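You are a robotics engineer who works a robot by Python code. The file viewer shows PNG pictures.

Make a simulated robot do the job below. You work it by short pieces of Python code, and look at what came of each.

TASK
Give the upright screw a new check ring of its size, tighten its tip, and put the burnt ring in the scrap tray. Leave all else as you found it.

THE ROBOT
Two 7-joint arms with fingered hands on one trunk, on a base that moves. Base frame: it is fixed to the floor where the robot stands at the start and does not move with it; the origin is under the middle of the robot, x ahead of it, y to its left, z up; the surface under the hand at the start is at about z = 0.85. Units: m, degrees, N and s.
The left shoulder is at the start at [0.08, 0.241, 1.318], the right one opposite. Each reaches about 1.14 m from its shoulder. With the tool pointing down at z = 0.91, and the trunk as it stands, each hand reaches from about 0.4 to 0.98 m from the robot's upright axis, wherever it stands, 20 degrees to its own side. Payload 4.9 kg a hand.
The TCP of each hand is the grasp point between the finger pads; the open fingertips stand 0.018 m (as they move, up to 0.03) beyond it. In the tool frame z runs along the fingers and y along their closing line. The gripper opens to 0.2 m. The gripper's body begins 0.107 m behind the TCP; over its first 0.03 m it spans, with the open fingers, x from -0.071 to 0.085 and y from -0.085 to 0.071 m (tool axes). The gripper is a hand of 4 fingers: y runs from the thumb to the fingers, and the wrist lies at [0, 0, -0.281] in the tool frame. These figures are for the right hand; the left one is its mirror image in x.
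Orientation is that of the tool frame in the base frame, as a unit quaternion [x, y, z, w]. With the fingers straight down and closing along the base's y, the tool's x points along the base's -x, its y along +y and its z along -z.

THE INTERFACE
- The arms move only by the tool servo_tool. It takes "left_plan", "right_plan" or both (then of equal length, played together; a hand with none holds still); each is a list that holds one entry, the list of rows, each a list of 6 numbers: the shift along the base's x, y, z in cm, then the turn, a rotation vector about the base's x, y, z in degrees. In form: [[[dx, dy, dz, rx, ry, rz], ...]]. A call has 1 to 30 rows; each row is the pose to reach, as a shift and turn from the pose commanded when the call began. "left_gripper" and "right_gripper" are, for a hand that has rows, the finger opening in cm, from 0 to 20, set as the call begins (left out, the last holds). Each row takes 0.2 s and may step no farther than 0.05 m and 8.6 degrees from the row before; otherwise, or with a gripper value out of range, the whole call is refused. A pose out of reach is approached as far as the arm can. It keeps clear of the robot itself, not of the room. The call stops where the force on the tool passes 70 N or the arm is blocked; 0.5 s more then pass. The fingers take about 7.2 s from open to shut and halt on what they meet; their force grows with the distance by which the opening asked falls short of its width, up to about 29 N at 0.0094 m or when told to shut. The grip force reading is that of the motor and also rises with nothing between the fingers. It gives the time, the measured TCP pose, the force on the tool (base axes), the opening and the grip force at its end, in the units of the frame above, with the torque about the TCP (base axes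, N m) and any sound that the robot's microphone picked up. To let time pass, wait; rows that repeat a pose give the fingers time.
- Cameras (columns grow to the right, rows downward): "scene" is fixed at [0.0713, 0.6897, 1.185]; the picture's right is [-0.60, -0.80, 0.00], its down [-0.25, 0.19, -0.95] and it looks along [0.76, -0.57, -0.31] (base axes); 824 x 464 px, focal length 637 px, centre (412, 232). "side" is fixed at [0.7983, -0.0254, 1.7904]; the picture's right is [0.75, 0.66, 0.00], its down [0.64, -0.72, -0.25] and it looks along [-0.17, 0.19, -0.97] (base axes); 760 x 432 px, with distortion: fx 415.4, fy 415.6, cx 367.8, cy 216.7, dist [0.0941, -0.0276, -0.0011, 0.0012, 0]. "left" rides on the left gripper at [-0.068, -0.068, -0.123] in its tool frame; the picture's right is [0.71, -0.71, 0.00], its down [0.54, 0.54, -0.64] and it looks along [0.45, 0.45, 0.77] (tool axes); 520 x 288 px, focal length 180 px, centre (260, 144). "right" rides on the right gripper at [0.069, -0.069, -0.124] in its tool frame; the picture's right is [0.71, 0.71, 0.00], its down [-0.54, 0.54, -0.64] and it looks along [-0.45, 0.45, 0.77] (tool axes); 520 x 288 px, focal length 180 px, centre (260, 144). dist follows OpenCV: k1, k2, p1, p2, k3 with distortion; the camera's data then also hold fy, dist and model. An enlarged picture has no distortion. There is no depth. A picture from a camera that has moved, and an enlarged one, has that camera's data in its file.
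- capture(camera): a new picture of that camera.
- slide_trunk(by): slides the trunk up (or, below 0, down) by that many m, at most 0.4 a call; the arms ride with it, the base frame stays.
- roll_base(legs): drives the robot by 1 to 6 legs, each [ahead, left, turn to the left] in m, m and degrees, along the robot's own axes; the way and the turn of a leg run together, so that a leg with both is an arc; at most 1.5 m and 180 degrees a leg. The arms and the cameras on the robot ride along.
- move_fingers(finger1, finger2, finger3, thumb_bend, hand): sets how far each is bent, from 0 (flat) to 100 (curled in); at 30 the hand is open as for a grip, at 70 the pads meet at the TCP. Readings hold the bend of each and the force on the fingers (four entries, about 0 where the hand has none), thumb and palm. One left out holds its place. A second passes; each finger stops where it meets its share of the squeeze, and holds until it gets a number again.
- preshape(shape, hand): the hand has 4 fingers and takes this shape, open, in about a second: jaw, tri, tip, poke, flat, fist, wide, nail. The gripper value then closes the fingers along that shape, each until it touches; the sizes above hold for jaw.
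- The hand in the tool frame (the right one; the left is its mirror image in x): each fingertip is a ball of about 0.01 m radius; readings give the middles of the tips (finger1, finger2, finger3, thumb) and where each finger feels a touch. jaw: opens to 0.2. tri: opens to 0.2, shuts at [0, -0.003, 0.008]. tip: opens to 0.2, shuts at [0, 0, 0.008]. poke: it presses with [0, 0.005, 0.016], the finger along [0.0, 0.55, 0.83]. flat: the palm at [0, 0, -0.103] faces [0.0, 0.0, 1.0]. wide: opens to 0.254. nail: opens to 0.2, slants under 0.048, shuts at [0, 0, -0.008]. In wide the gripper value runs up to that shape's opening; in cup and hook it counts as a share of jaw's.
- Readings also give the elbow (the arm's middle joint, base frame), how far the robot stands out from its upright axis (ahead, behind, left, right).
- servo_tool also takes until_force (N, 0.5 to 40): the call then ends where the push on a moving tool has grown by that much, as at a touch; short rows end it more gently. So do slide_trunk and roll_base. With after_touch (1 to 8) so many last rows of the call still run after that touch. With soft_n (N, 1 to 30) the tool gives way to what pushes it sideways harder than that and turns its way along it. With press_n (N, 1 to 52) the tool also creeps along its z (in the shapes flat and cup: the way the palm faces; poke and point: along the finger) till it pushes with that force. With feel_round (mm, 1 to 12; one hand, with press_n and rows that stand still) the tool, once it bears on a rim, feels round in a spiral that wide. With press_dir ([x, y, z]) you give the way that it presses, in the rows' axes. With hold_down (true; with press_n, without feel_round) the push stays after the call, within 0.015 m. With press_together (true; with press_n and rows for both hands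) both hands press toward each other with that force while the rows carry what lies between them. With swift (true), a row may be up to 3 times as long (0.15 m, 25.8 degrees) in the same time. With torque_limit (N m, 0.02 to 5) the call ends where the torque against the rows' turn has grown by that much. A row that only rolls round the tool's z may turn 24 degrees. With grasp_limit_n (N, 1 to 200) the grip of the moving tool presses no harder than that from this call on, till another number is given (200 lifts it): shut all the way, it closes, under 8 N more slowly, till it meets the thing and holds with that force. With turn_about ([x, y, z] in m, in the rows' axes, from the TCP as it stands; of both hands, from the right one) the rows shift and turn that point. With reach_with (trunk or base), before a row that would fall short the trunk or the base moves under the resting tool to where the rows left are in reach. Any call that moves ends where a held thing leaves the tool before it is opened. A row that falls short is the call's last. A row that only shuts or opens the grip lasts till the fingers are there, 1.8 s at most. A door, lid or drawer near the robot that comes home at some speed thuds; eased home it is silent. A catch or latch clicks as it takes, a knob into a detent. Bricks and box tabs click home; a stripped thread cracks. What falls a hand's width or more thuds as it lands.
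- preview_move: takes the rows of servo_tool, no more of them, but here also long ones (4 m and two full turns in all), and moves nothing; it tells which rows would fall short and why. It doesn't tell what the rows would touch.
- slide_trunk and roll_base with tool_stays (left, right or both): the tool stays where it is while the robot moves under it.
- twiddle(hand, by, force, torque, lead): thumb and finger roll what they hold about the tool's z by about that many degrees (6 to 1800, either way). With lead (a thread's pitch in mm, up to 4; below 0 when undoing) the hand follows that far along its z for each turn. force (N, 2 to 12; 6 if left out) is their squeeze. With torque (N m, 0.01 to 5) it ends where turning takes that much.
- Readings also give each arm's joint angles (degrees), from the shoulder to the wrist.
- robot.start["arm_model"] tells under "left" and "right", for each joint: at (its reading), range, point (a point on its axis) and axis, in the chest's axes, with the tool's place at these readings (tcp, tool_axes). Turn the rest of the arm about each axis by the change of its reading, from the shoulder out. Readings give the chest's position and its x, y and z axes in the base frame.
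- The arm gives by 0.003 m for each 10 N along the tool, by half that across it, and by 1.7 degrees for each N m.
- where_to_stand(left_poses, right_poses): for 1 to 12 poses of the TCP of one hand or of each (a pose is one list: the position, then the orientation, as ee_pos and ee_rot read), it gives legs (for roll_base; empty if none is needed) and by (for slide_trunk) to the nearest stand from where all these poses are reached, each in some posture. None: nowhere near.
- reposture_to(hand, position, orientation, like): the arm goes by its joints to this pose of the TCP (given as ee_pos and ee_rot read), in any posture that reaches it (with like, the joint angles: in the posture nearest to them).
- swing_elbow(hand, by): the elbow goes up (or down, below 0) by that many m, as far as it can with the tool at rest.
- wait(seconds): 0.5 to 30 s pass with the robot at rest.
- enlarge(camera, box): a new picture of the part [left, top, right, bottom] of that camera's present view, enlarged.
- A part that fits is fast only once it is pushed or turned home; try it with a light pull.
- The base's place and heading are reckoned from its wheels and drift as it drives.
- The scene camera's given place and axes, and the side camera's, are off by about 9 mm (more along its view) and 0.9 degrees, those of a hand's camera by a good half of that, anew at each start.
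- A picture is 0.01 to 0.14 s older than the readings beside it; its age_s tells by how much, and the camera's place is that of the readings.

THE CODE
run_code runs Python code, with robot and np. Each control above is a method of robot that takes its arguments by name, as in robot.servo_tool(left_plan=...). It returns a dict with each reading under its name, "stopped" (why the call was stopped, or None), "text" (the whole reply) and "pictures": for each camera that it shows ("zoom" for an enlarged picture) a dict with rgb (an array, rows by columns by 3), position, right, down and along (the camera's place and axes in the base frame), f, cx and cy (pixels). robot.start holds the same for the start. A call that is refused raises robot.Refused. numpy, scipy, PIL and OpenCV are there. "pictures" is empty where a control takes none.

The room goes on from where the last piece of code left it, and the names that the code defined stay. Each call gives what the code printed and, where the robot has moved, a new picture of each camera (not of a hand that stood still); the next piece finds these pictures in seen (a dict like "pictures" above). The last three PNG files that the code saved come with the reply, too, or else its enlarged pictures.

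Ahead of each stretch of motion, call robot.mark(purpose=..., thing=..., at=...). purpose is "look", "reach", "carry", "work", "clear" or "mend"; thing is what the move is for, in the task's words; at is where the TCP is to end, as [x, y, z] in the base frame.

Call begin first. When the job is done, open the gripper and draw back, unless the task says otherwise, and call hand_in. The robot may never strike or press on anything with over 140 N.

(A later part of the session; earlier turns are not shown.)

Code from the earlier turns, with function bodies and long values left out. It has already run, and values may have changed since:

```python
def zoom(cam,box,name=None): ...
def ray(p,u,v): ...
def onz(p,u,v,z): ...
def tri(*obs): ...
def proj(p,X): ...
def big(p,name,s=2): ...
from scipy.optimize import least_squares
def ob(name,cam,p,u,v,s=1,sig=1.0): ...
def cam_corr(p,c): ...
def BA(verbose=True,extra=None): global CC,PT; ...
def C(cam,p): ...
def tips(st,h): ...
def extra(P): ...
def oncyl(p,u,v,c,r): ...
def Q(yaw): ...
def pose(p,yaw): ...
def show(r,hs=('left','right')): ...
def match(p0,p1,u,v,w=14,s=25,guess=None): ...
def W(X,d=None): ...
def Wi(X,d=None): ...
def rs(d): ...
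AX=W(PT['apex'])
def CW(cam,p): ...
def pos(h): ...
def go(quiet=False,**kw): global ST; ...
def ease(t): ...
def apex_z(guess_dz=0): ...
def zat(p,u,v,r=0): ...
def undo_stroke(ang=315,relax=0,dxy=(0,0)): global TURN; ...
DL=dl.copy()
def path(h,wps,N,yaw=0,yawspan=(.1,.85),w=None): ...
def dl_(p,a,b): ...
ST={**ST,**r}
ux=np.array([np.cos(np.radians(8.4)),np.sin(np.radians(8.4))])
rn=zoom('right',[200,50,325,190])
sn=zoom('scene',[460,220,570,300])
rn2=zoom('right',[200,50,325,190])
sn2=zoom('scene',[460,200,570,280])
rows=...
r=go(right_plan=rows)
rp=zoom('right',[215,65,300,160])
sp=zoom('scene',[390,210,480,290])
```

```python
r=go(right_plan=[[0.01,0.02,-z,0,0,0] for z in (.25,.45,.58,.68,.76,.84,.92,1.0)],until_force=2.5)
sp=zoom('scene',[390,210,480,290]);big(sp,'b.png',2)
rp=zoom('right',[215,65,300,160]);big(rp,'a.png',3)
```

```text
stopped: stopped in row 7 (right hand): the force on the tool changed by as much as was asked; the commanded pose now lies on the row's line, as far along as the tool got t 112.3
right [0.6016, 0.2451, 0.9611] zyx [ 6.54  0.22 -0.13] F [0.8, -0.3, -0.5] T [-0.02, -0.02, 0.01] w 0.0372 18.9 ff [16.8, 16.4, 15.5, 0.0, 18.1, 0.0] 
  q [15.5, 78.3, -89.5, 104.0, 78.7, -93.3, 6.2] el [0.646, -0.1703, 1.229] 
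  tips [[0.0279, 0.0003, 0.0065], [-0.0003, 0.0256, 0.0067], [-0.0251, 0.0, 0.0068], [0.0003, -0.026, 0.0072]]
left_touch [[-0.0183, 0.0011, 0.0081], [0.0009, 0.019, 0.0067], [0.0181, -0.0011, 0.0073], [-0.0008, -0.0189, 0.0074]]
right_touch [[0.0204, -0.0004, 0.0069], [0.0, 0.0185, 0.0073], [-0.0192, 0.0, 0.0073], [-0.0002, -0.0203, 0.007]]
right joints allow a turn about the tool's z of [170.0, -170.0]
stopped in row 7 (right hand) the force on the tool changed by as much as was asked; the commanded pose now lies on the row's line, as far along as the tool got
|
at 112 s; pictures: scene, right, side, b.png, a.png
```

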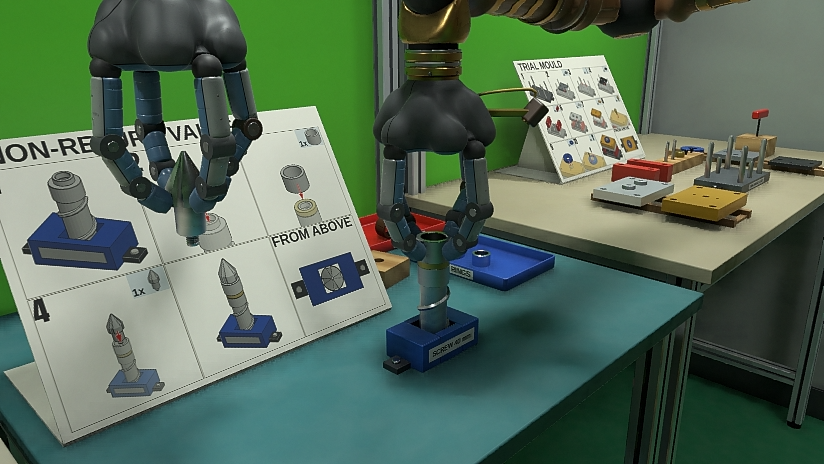

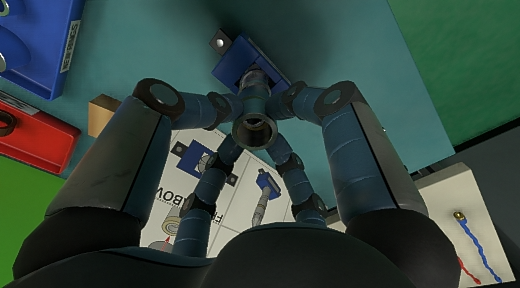

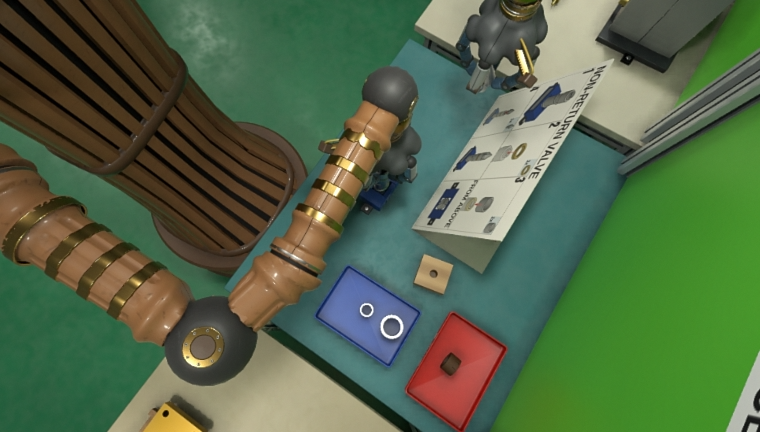

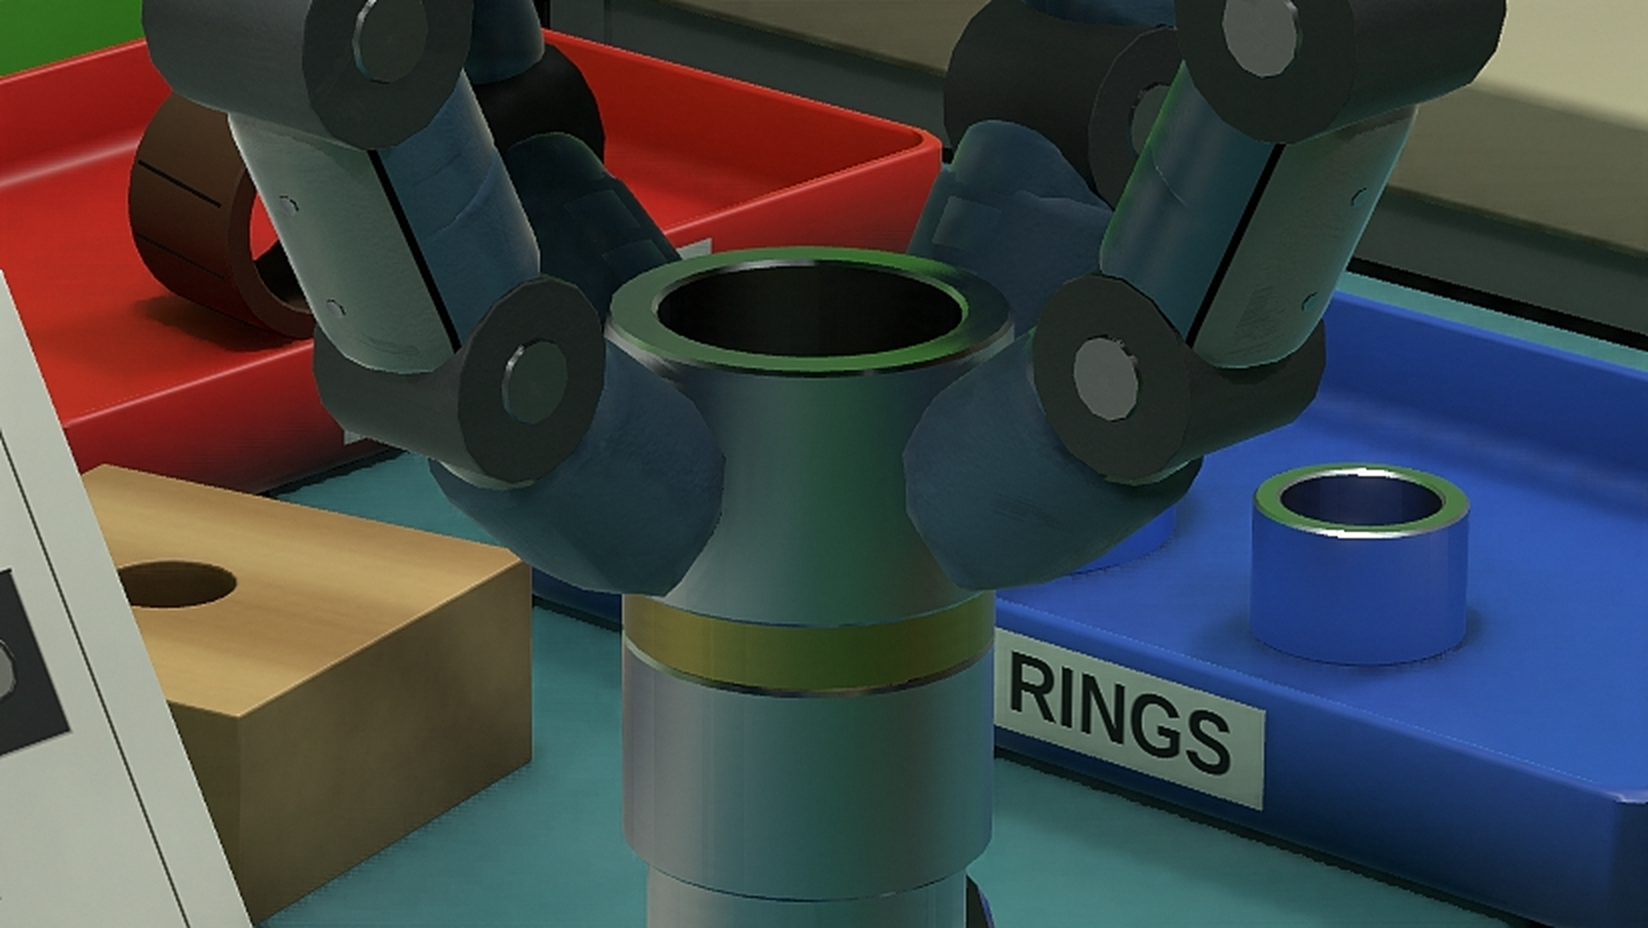

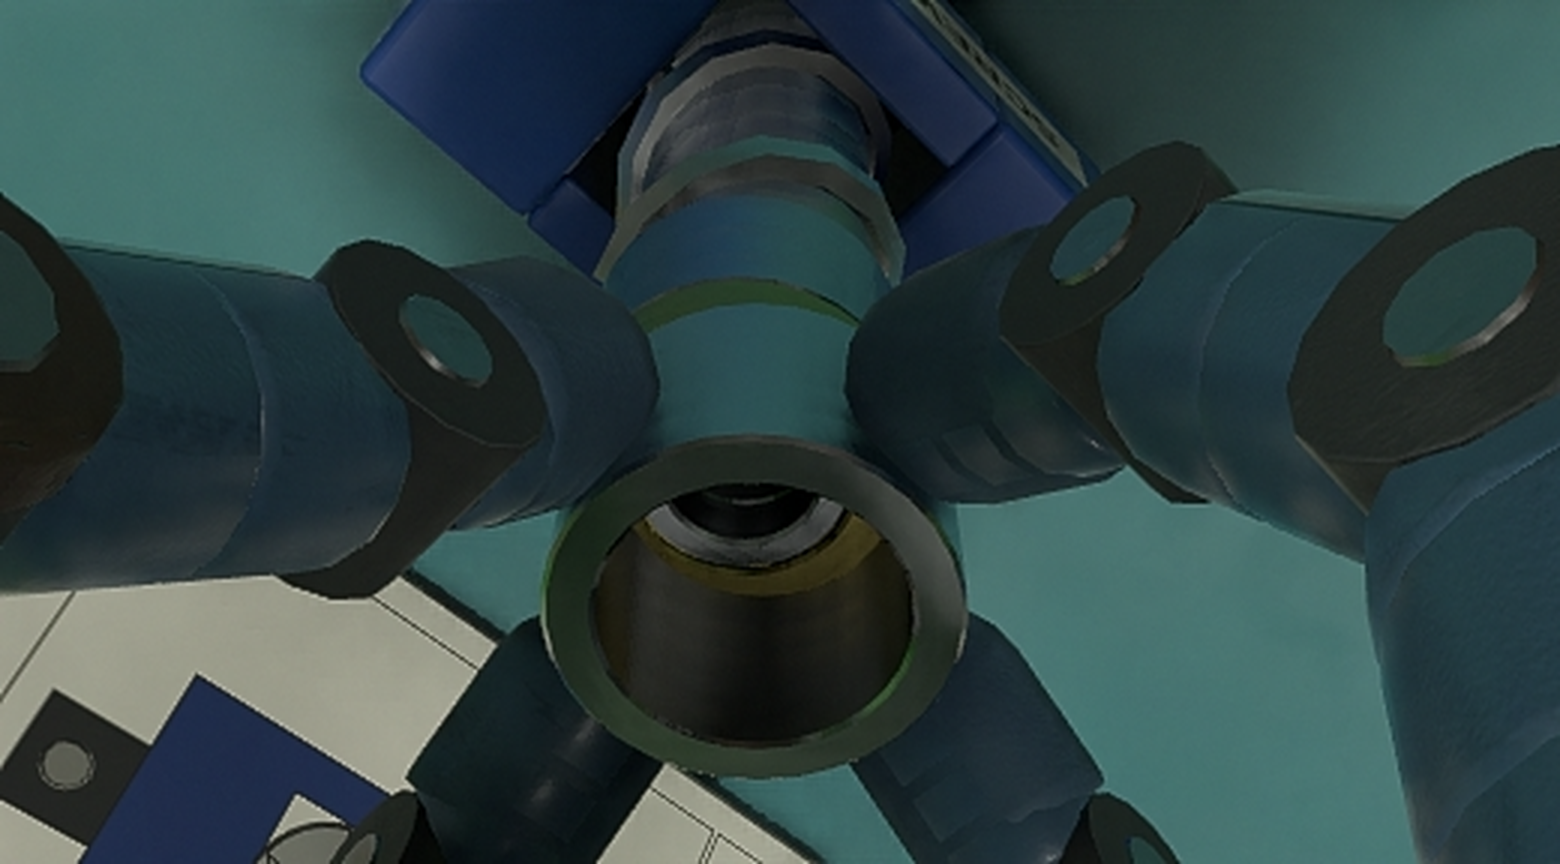

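```python
robot.mark(purpose='clear',thing='new check ring',at=[0.602,0.245,0.995])
r=go(True,right_plan=[[.04,-.05,0,0,0,0]]*4,right_gripper=5.4)
print(r['right_grip_width'],r['right_finger forces'])
assert max(r['right_finger forces'])<1 and r['right_grip_width']>.044
robot.mark(purpose='carry',thing='tip of the upright screw',at=[0.602,0.243,0.989])
p0=pos('right');N=22
Rr=path('right',[[p0[0],p0[1],.997],[.615,.17,1.015],[.65,-.14,1.02]],N,w=[2.5,1,1])
D=-DL+np.array([.1,.115,-.7]);L=[]
for i in range(1,N+1):
    t=i/N;a=ease(np.clip((t-.35)/.55,0,1));c=ease(np.clip((t-.75)/.25,0,1));L.append([D[0]*a,D[1]*a,D[2]*c,0,0,0])
print(min(np.linalg.norm((pos('left')+np.array(l[:3])/100-p0-np.array(q[:3])/100)[:2]) for l,q in zip(L,Rr)))
r=go(left_plan=L,right_plan=Rr,right_gripper=7)
su2=zoom('scene',[385,170,485,280]);big(su2,'b.png',2)
lu2=zoom('left',[215,65,305,175]);big(lu2,'a.png',3)
sd2=zoom('side',[345,145,415,217]);big(sd2,'c.png',2)
```

```text
0.054 [0.0, 0.0, 0.1, 0.1, 0.0, 0.1]
0.2586921722820387
stopped: None t 120.0
left [0.6002, 0.2426, 1.0289] zyx [ 7.   -0.09  0.35] F [1.3, 0.2, -4.0] T [0.04, 0.01, -0.01] w 0.0333 22.7 ff [21.8, 19.1, 19.0, 0.0, 19.8, 0.0] 
  q [39.0, 83.8, -86.6, 119.2, 85.7, -96.1, 162.2] el [0.3835, 0.5944, 1.2731] 
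  tips [[-0.0252, 0.0, 0.0074], [-0.0002, 0.0248, 0.0075], [0.025, 0.0002, 0.0076], [-0.0001, -0.0252, 0.0068]]
right [0.6511, -0.1412, 1.0215] zyx [6.54 0.13 0.22] F [0.3, 0.5, 0.7] T [0.02, -0.03, -0.02] w 0.0695 0.0 ff [0.0, 0.0, 0.1, 0.1, 0.0, 0.0] 
  q [67.4, 80.9, -87.0, 129.9, 84.9, -97.9, -20.1] el [0.51, -0.5343, 1.2497] 
  tips [[0.0447, -0.0002, 0.0078], [-0.0007, 0.0452, 0.0083], [-0.0442, -0.0004, 0.0081], [-0.0002, -0.0453, 0.0085]]
left_touch [[-0.0196, 0.0014, 0.0083], [0.0012, 0.0194, 0.0084], [0.0178, -0.0015, 0.0068], [-0.0015, -0.019, 0.0069]]
left joints allow a turn about the tool's z of [330.0, -10.0]
right joints allow a turn about the tool's z of [190.0, -150.0]
|
at 120 s; pictures: scene, right, left, side, b.png, a.png, c.png
```

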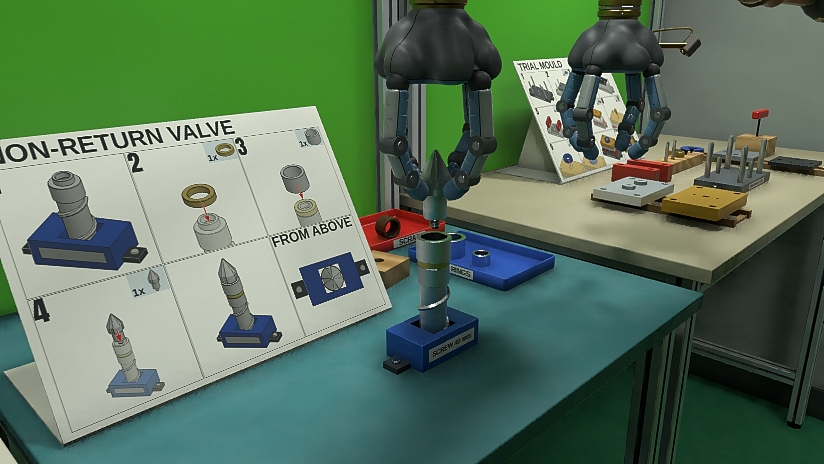

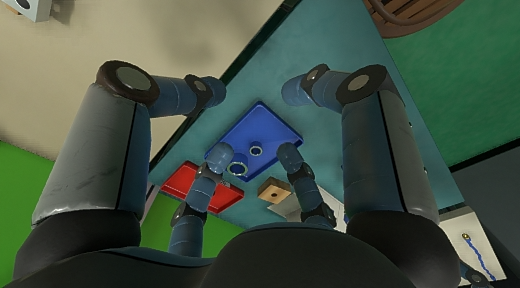

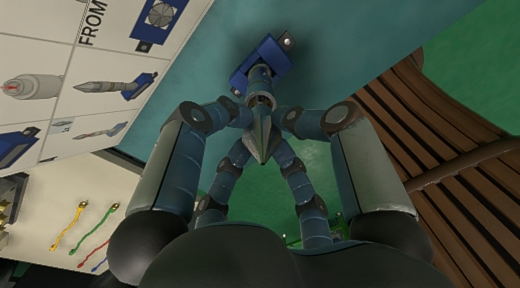

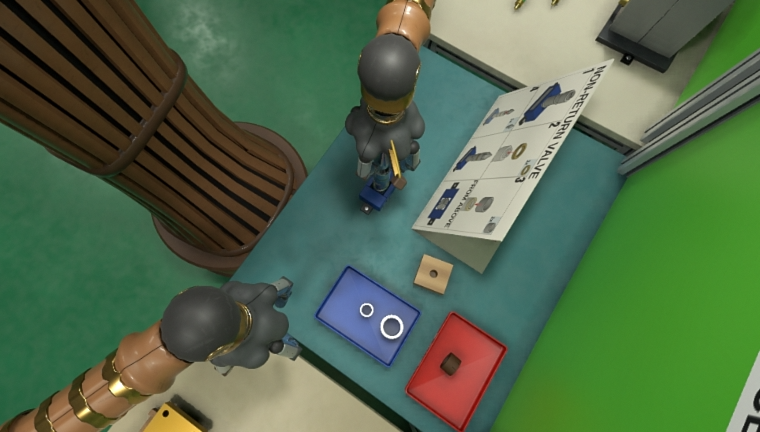

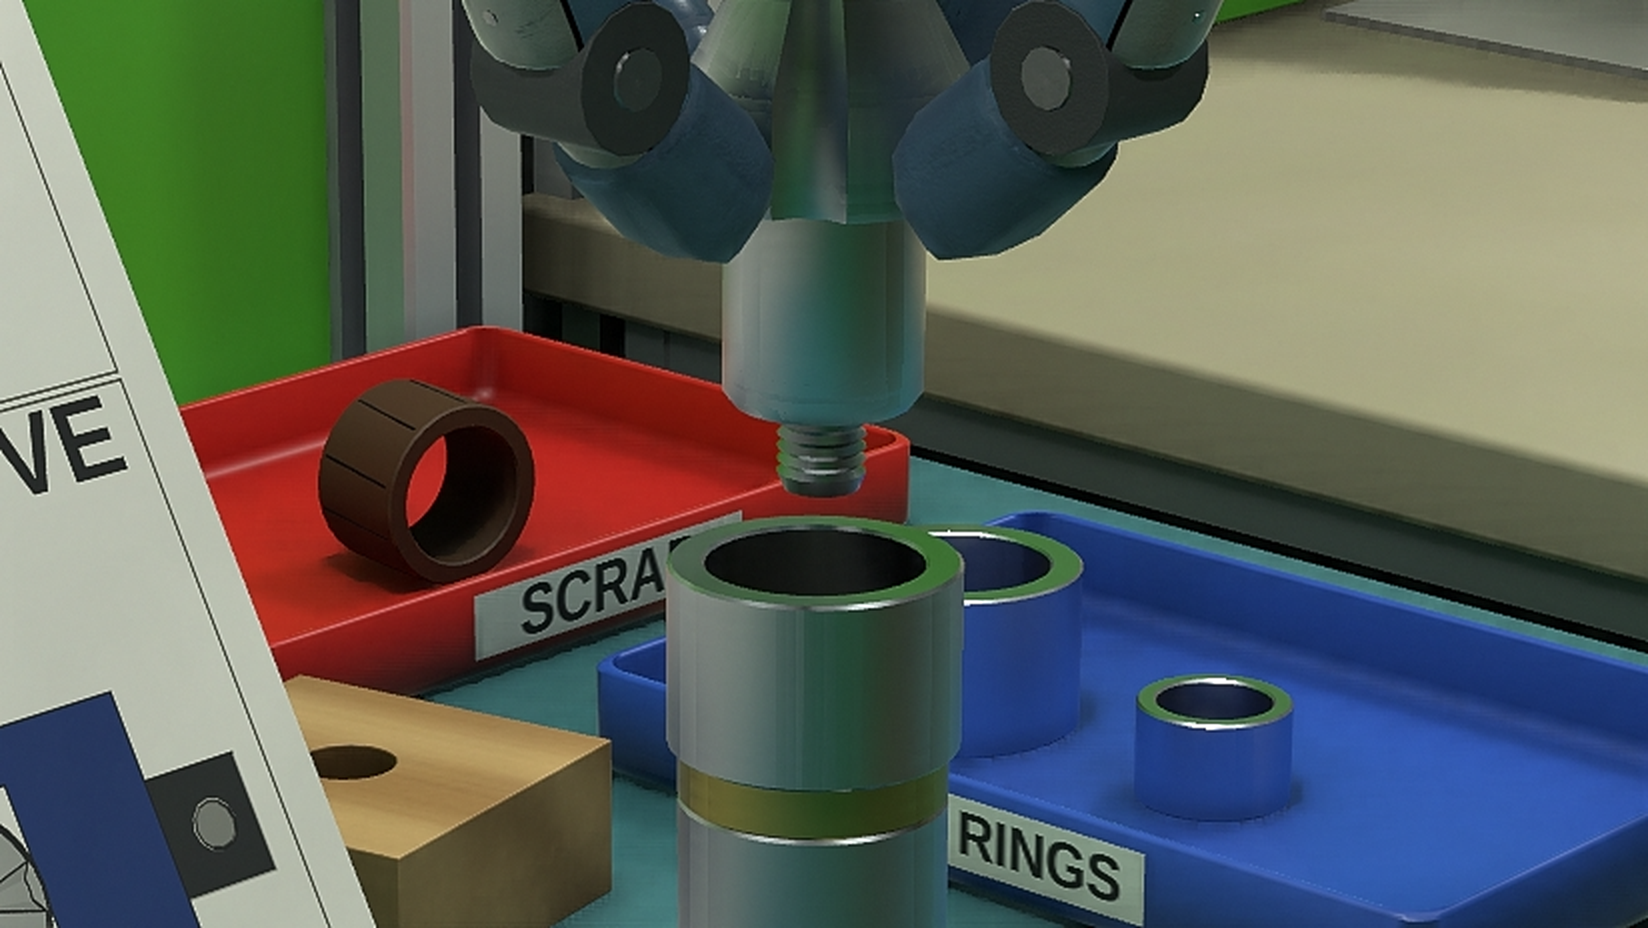

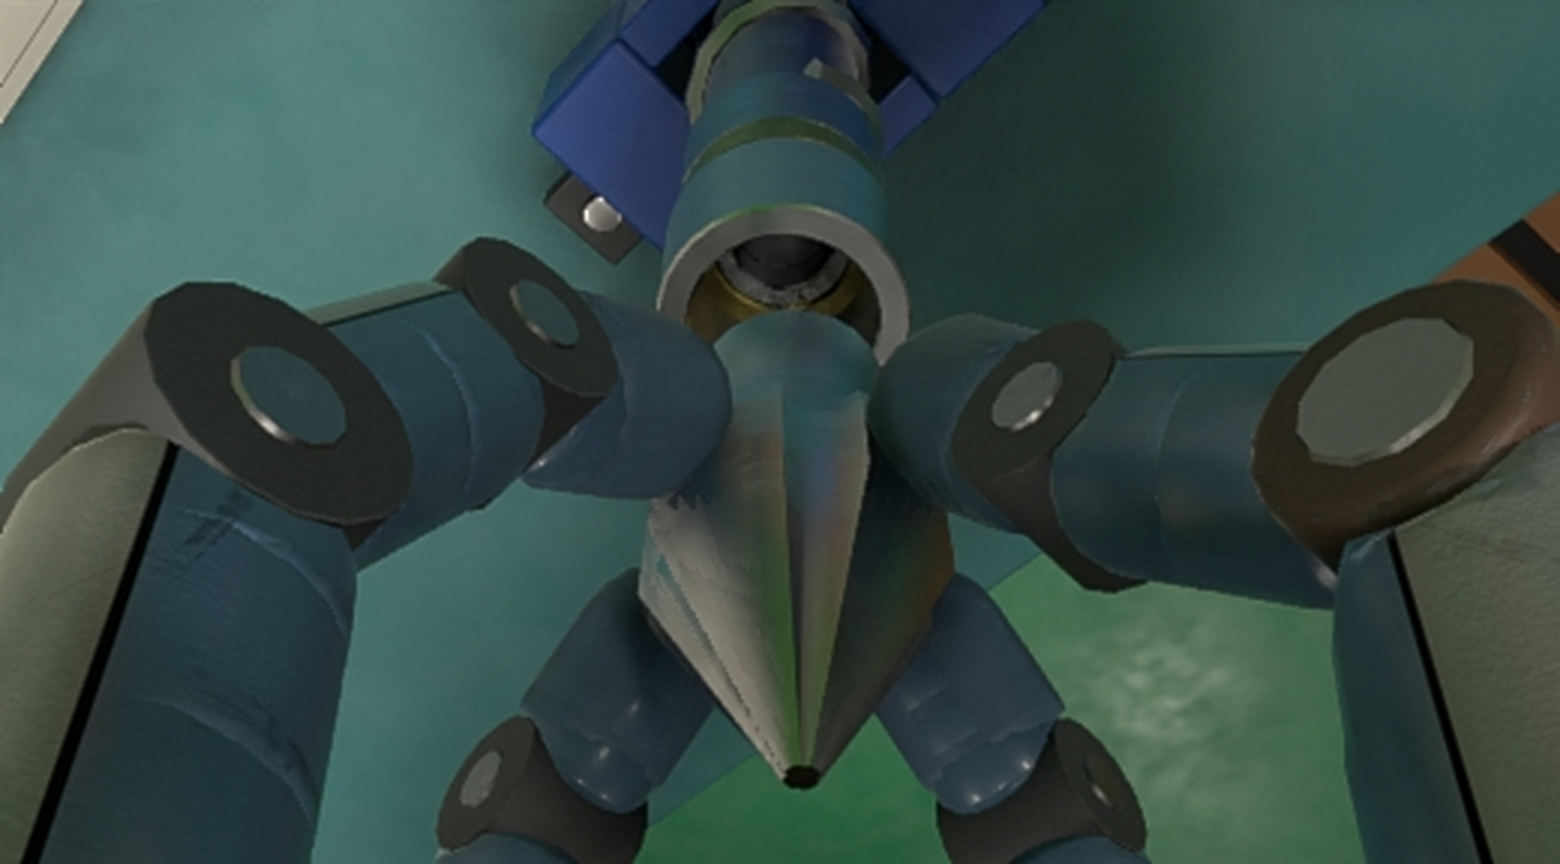

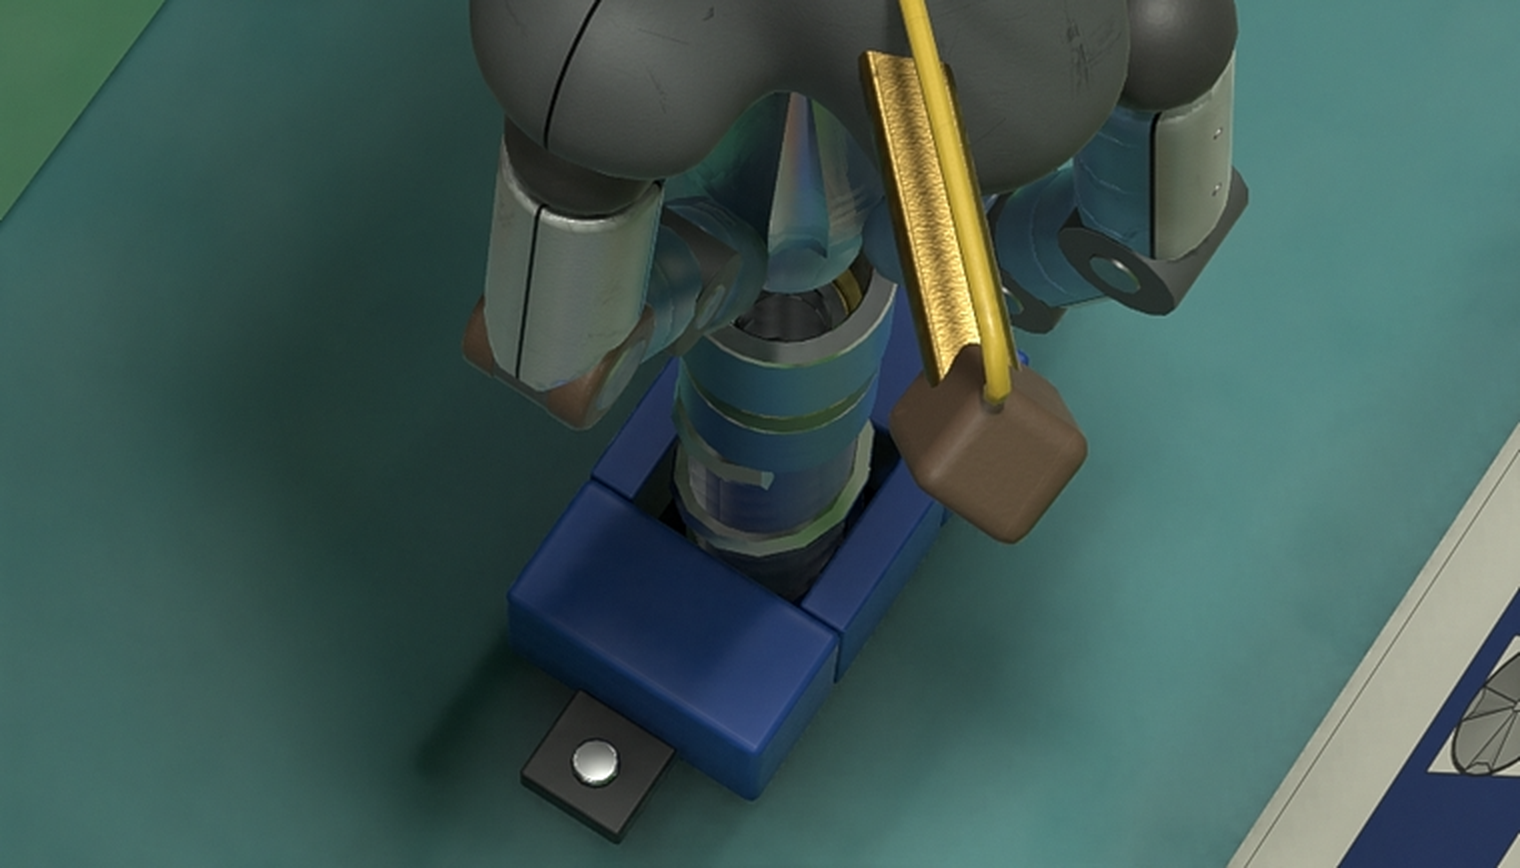

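```python
def circ(p,c,r):
    a=np.linspace(0,2*np.pi,361);return np.array([proj(p,np.array(c)+[r*np.cos(t),r*np.sin(t),0]) for t in a])
cs,cl_,cd=CW('scene',su2),CW('left',lu2),CW('side',sd2)
e=np.array([np.cos(np.radians(-40)),np.sin(np.radians(-40)),0])
RT=np.r_[AX[:2],.963]
def ext(c,r): return np.array([circ(cs,c,r)[:,1].max()*2,circ(cl_,c,r)[:,1].min()*3,circ(cd,c,r)[:,1].max()*2])
bias=np.array([595,234,341])-ext(RT,.015);print('bias (inner rim)',bias,'outer',np.array([607,205,363])-ext(RT,.02))
f=lambda x:ext(np.r_[AX[:2],x[1]]+e*x[0],.0135)+bias-[419,309,292]
s=least_squares(f,[0,.985],x_scale=.001);print('neck vs ring',s.x,s.fun)
print('spigot far rim in hand cam',circ(cl_,np.r_[AX[:2],.9375],.0115)[:,1].max()*3)
```

```text
bias (inner rim) [ 3.5183  6.6869 -8.4525] outer [  3.4532  10.1185 -13.2425]
neck vs ring [0.0014 0.9863] [-0.0505 -0.5331 -0.6834]
spigot far rim in hand cam 308.292039668593
at 120 s; pictures: none, as the robot has not moved
```

```python
zs=[.4,.9,1.4,1.85,2.15,2.45,2.85,3.2,3.45,3.65,3.8,3.95,4.1,4.25,4.4]
rows=[[-.015*min(1,z/.9),.12*min(1,z/.9),-z,0,0,0] for z in zs]
r=go(left_plan=rows,until_force=4)
su3=zoom('scene',[370,160,500,290]);big(su3,'b.png',2)
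lu3=zoom('left',[200,50,325,190]);big(lu3,'a.png',3)
```

```text
stopped: stopped in row 15 (left hand): the force on the tool changed by as much as was asked; the commanded pose now lies on the row's line, as far along as the tool got t 123.6
left [0.6014, 0.2436, 0.9886] zyx [ 6.88 -0.1   0.24] F [-1.5, -0.3, -3.1] T [0.0, 0.05, 0.01] w 0.0333 22.9 ff [22.0, 19.5, 19.2, 0.0, 20.1, 0.0] 
  q [39.4, 81.2, -90.3, 118.7, 81.8, -93.9, 161.4] el [0.3775, 0.5971, 1.2495] 
  tips [[-0.0252, 0.0, 0.0074], [-0.0002, 0.0248, 0.0075], [0.025, 0.0002, 0.0076], [-0.0001, -0.0252, 0.0068]]
left_touch [[-0.0184, 0.001, 0.0079], [0.0006, 0.0192, 0.0082], [0.0179, -0.0015, 0.0075], [-0.001, -0.0191, 0.0073]]
left joints allow a turn about the tool's z of [330.0, -10.0]
stopped in row 15 (left hand) the force on the tool changed by as much as was asked; the commanded pose now lies on the row's line, as far along as the tool got
|
at 124 s; pictures: scene, left, side, b.png, a.png
```

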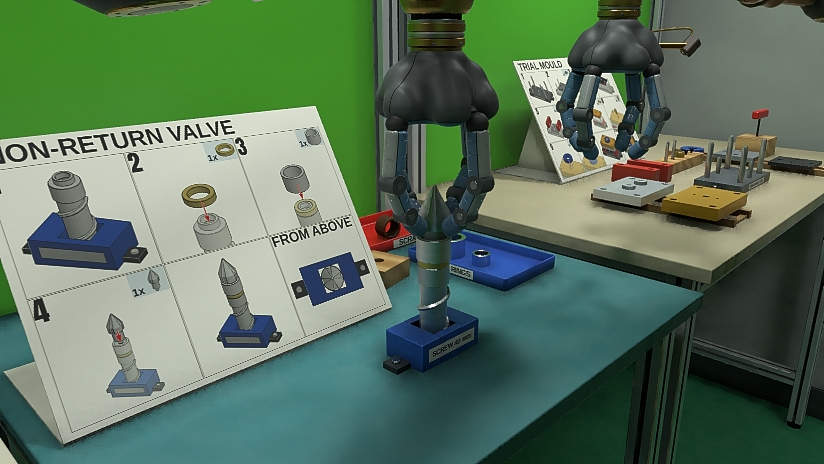

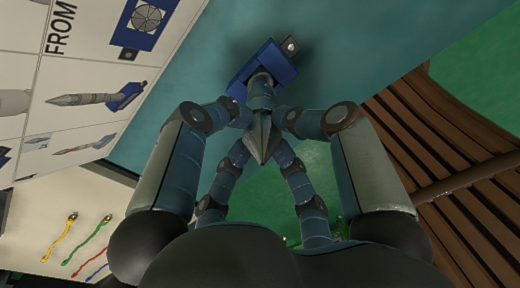

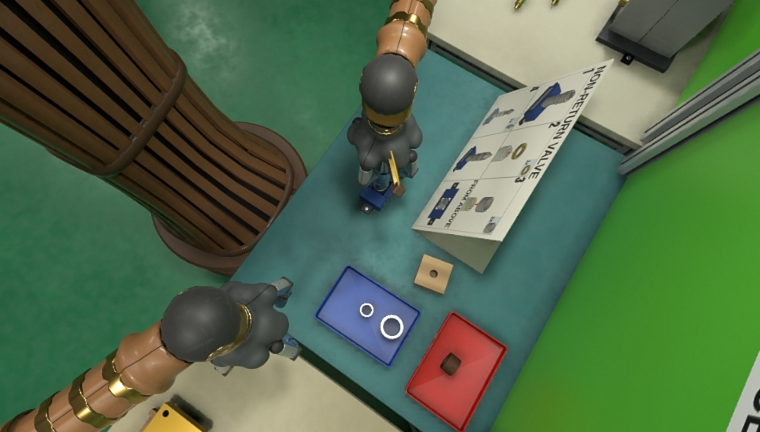

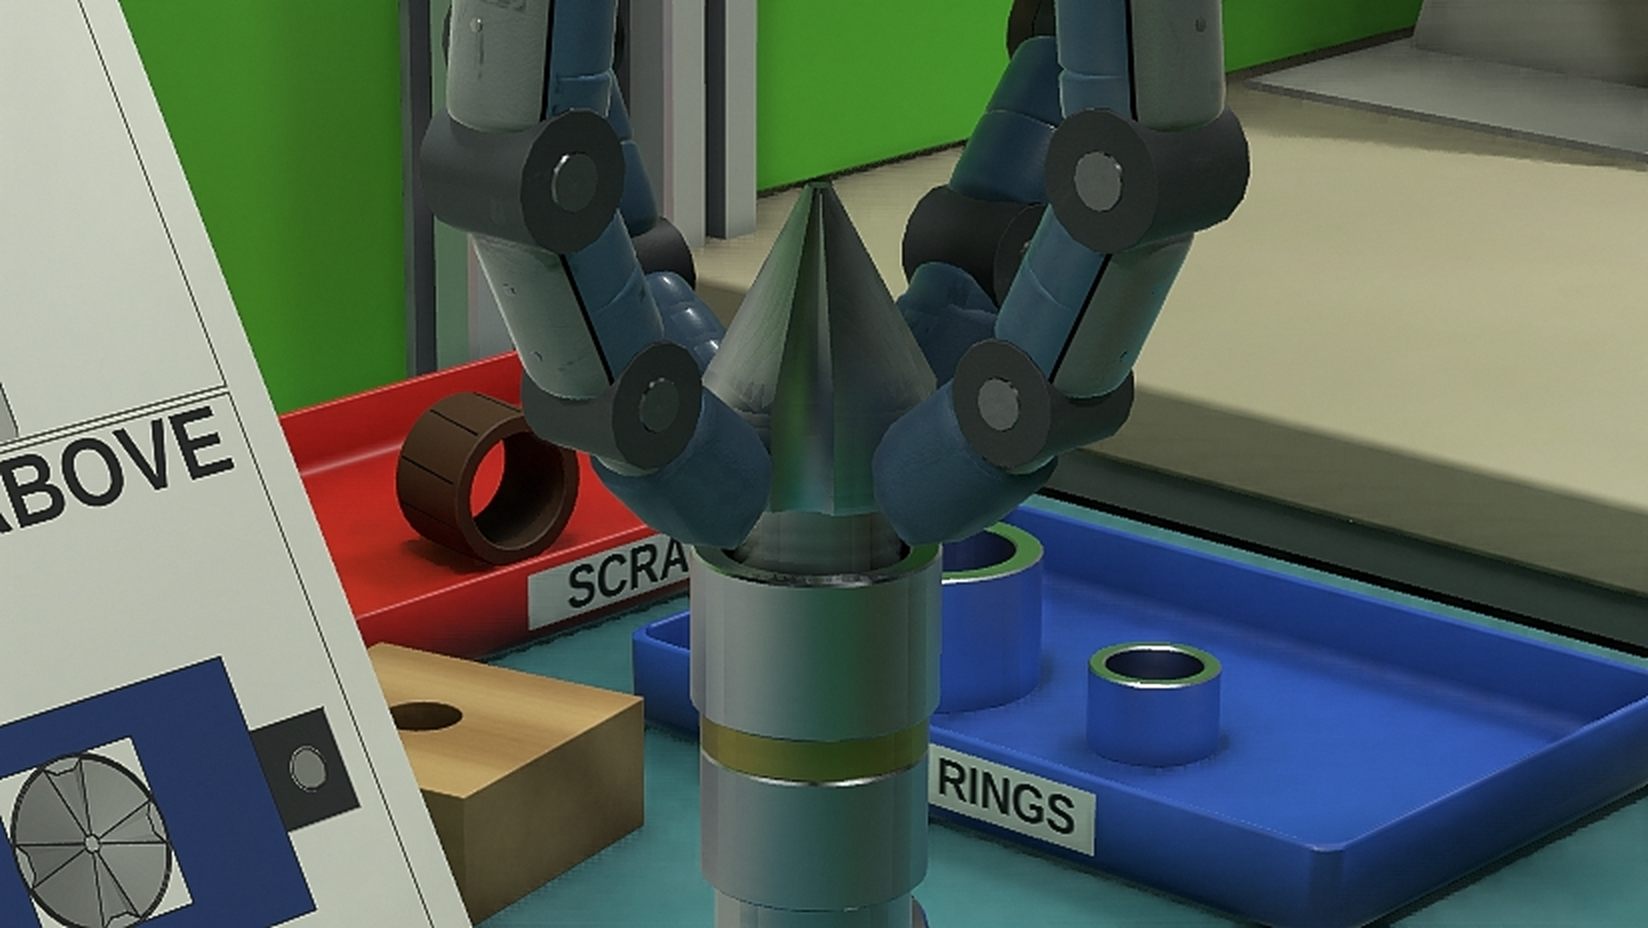

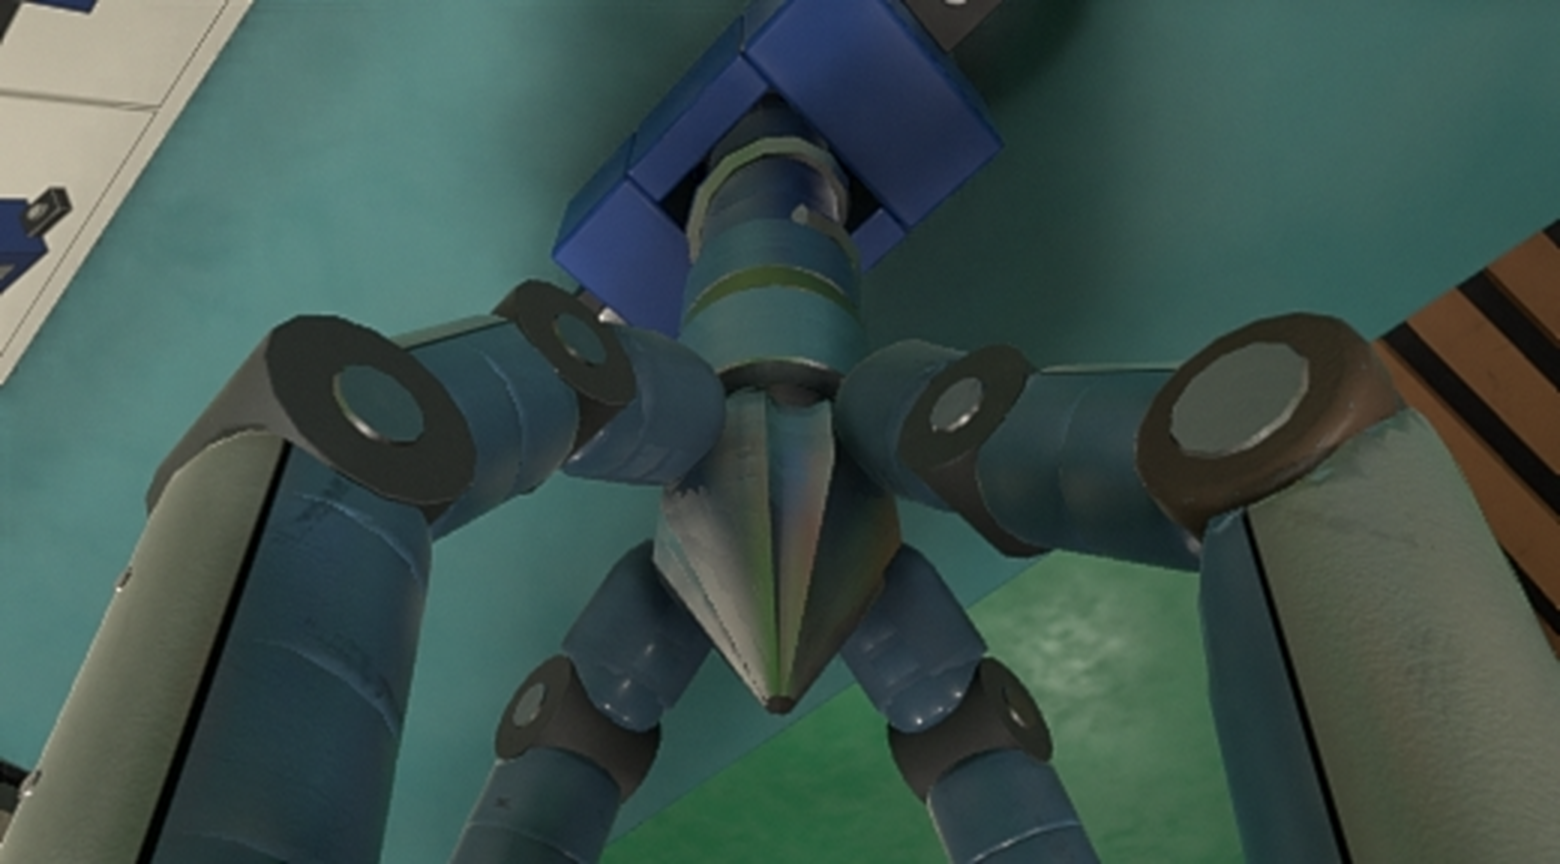

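```python
robot.mark(purpose='work',thing='tip of the upright screw',at=[0.602,0.243,0.981])
angs=[2,8,20]+list(np.linspace(20,315,15)[1:])
rows=[[0,0,-(.2*min(1,(i+1)/3)+.2*a/360),0,0,-a] for i,a in enumerate(angs)]
r=go(left_plan=rows,torque_limit=0.4)
p=zoom('scene',[370,160,500,290]);big(p,'b.png',2)
p=zoom('left',[200,50,325,190]);big(p,'a.png',3)
```

```text
stopped: None t 127.5
left [0.6021, 0.2419, 0.9877] zyx [51.8   0.05  0.36] F [0.6, 2.5, 2.1] T [0.01, -0.03, 0.04] w 0.0333 23.2 ff [22.8, 20.7, 18.4, 0.0, 21.1, 0.1] 
  q [38.6, 90.9, -97.1, 118.6, 86.9, -83.6, -152.7] el [0.3907, 0.5969, 1.3204] 
  tips [[-0.0252, 0.0, 0.0074], [-0.0002, 0.0248, 0.0075], [0.025, 0.0002, 0.0076], [-0.0001, -0.0252, 0.0068]]
left_touch [[-0.0196, 0.001, 0.0074], [0.0011, 0.019, 0.0081], [0.019, -0.0018, 0.0065], [-0.0009, -0.0182, 0.0069]]
left joints allow a turn about the tool's z of [10.0, -330.0]
|
at 128 s; pictures: scene, left, side, b.png, a.png
```

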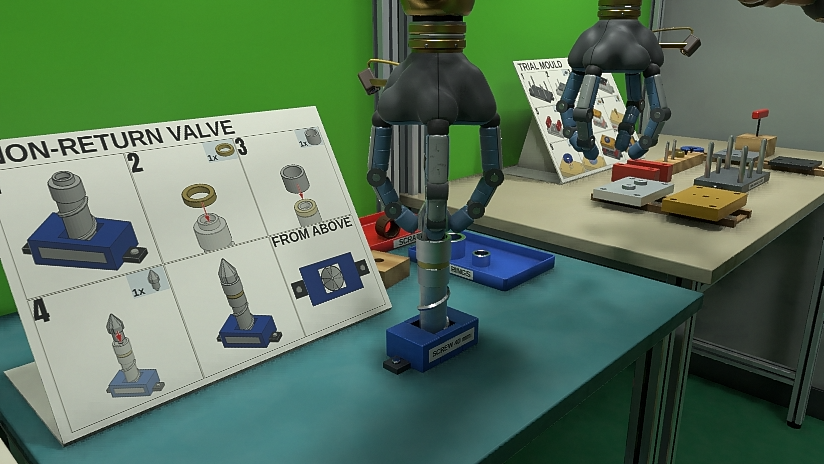

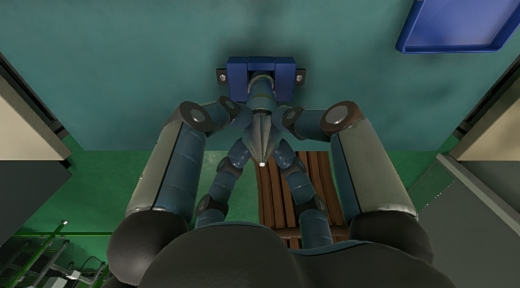

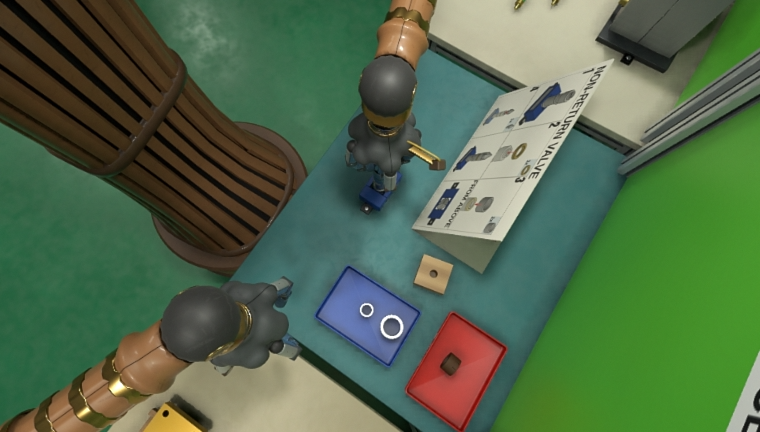

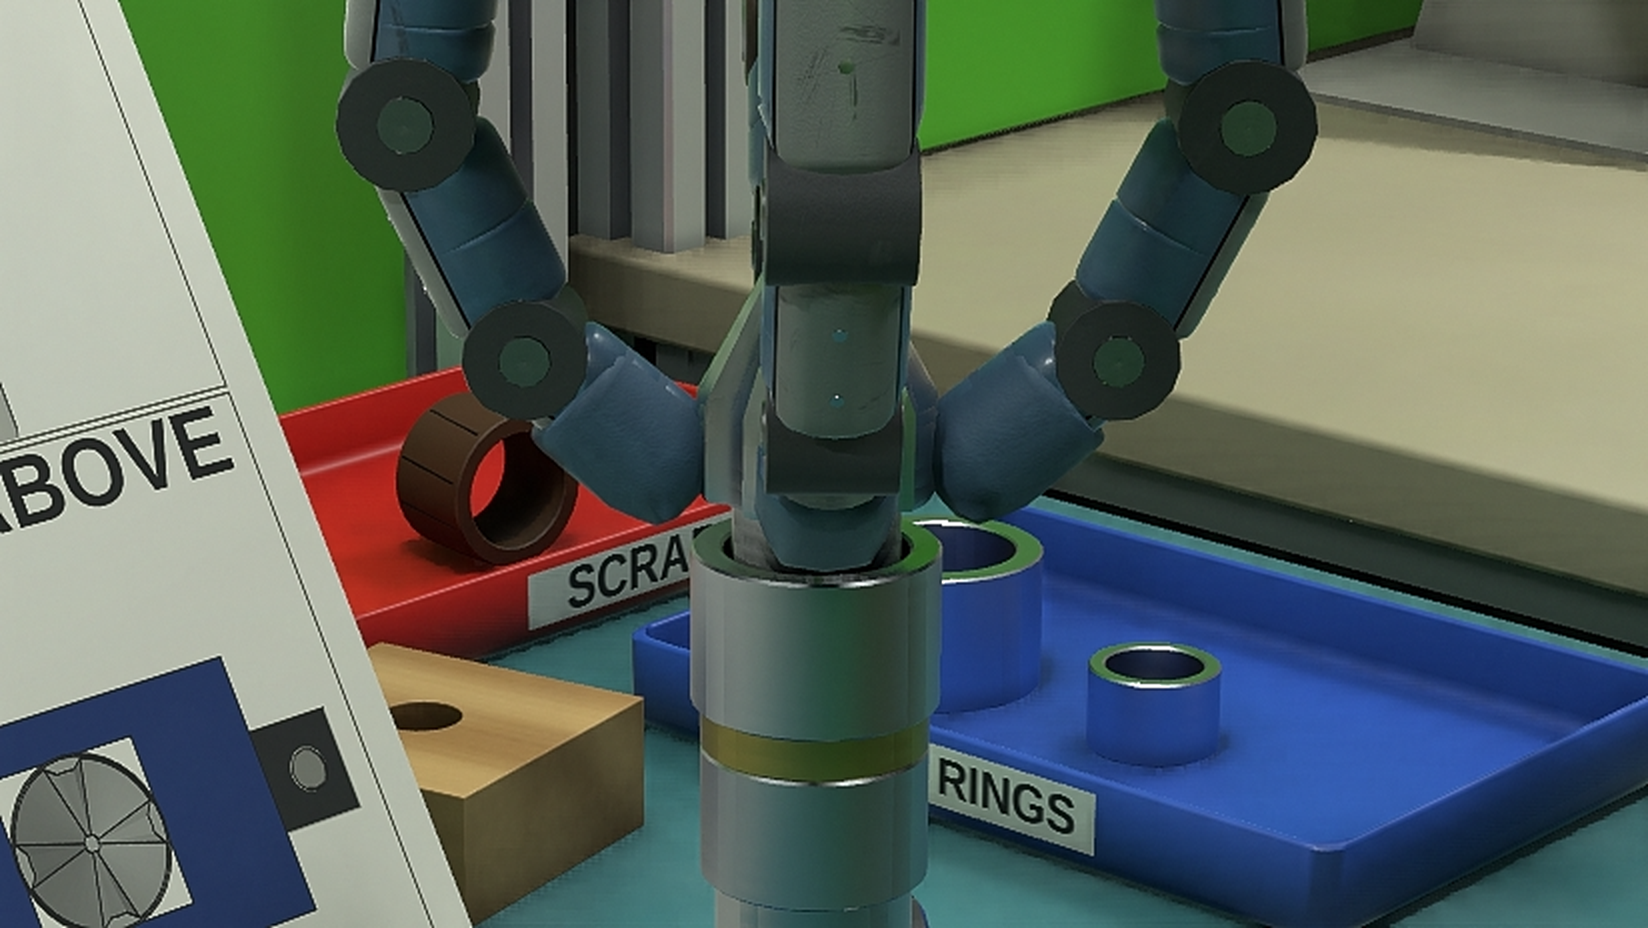

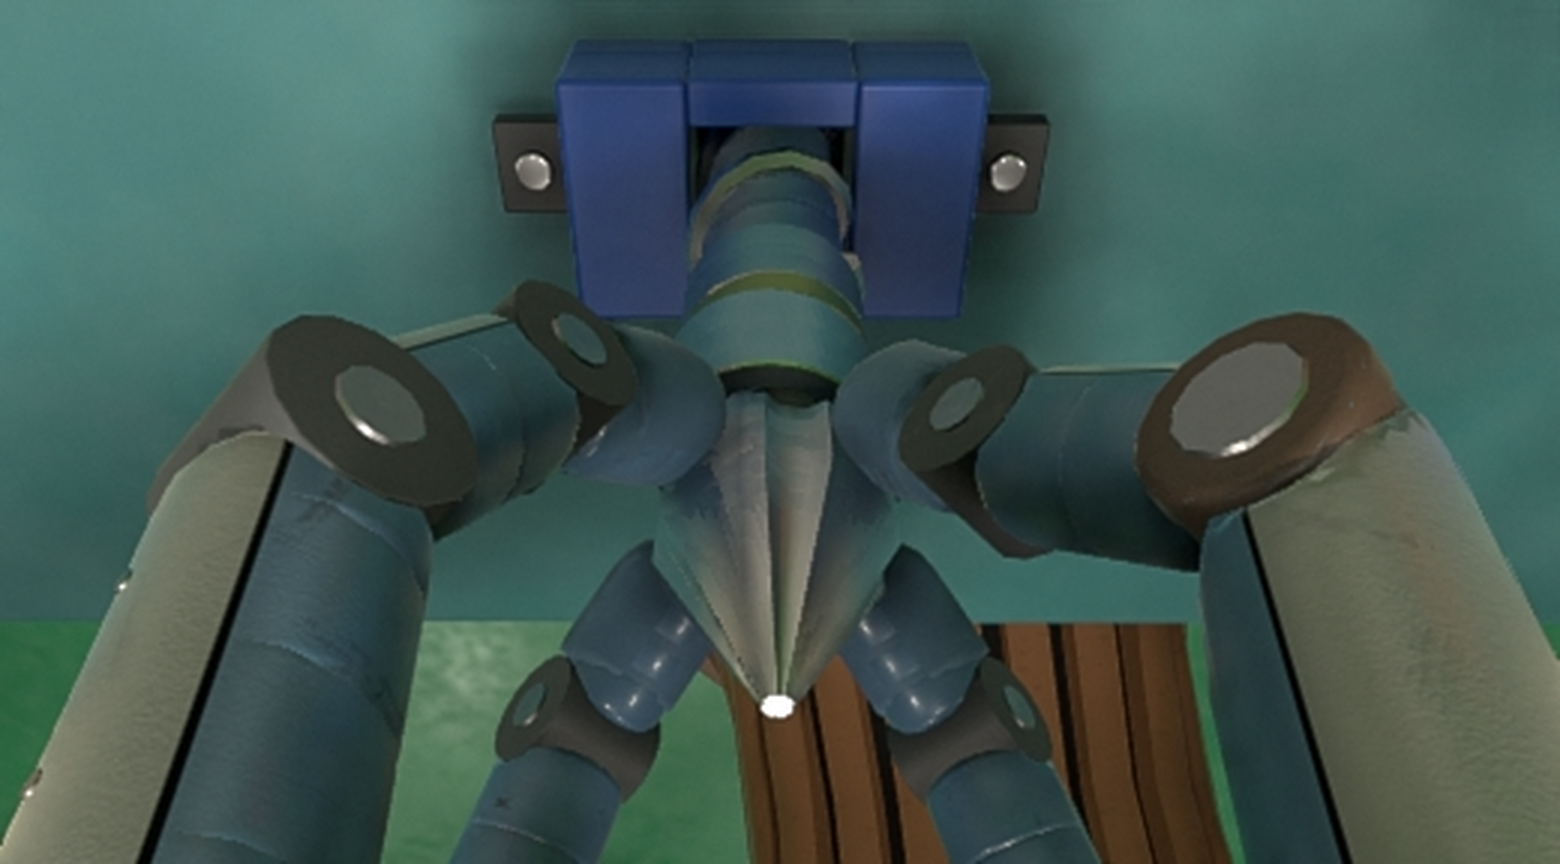

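```python
IN=315
def rewind(ang=315,dz=0.,dxy=(0,0),grip=2.6,name='a.png'):
    go(True,left_plan=[[0,0,dz,0,0,0]]*4 if dz else [[0]*6],left_gripper=4.8)
    print('open',pos('left'),ST['left_grip_width'],ST['left_finger forces'])
    assert max(ST['left_finger forces'])<1
    n=int(np.ceil(ang/22.6))
    go(True,left_plan=[[dxy[0]*a/ang,dxy[1]*a/ang,0,0,0,a] for a in np.linspace(0,ang,n+1)[1:]])
    p=zoom('scene',[370,160,500,290]);big(p,name,2)
    go(left_plan=[[0]*6],left_gripper=grip)
def in_stroke(ang=315,tl=.4):
    global IN
    r=go(left_plan=[[0,0,-.2*a/360,0,0,-a] for a in np.linspace(0,ang,16)[1:]],torque_limit=tl);IN+=ang
    return r
rewind(dz=.04,dxy=(0,.04));r=in_stroke()
p=zoom('scene',[370,160,500,290]);big(p,'b.png',2)
```

```text
open [0.6008 0.2428 0.9859] 0.0474 [0.1, 0.0, 0.0, 0.0, 0.1, 0.1]
stopped: None t 134.8
left [0.6023, 0.2423, 0.9843] zyx [7.11 0.02 0.34] F [1.8, 0.9, -0.1] T [-0.01, -0.03, 0.03] w 0.032 18.5 ff [17.4, 17.5, 15.3, 0.0, 18.1, 0.1] 
  q [39.3, 80.0, -90.0, 118.6, 80.8, -95.1, 161.4] el [0.3814, 0.5953, 1.24] 
  tips [[-0.0255, -0.0002, 0.008], [0.0003, 0.0255, 0.0084], [0.0244, -0.0001, 0.0071], [0.0007, -0.0249, 0.0074]]
left_mean force [0.54, 0.02, -0.06]
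left_touch [[-0.0188, -0.0013, 0.0079], [-0.002, 0.0186, 0.0082], [0.0185, 0.0017, 0.0069], [0.0016, -0.0177, 0.0074]]
right_mean force [0.11, -0.14, 0.12]
left joints allow a turn about the tool's z of [330.0, -10.0]
| 
stopped: None t 138.3
left [0.6013, 0.2422, 0.9832] zyx [51.7  0.  -0. ] F [2.1, -2.7, 0.6] T [-0.01, -0.05, 0.0] w 0.0321 19.1 ff [17.8, 15.7, 15.6, 0.0, 19.0, 0.0] 
  q [38.9, 90.4, -97.1, 118.6, 86.6, -83.6, -153.0] el [0.385, 0.5942, 1.3129] 
  tips [[-0.0252, -0.0014, 0.0084], [-0.0008, 0.0248, 0.0078], [0.0244, -0.0001, 0.0071], [0.0007, -0.0249, 0.0074]]
left_touch [[-0.0189, -0.0014, 0.0083], [-0.0011, 0.0194, 0.0081], [0.0178, 0.0011, 0.0073], [0.0014, -0.0177, 0.0081]]
left joints allow a turn about the tool's z of [10.0, -330.0]
|
at 138 s; pictures: scene, left, side, a.png, b.png
```

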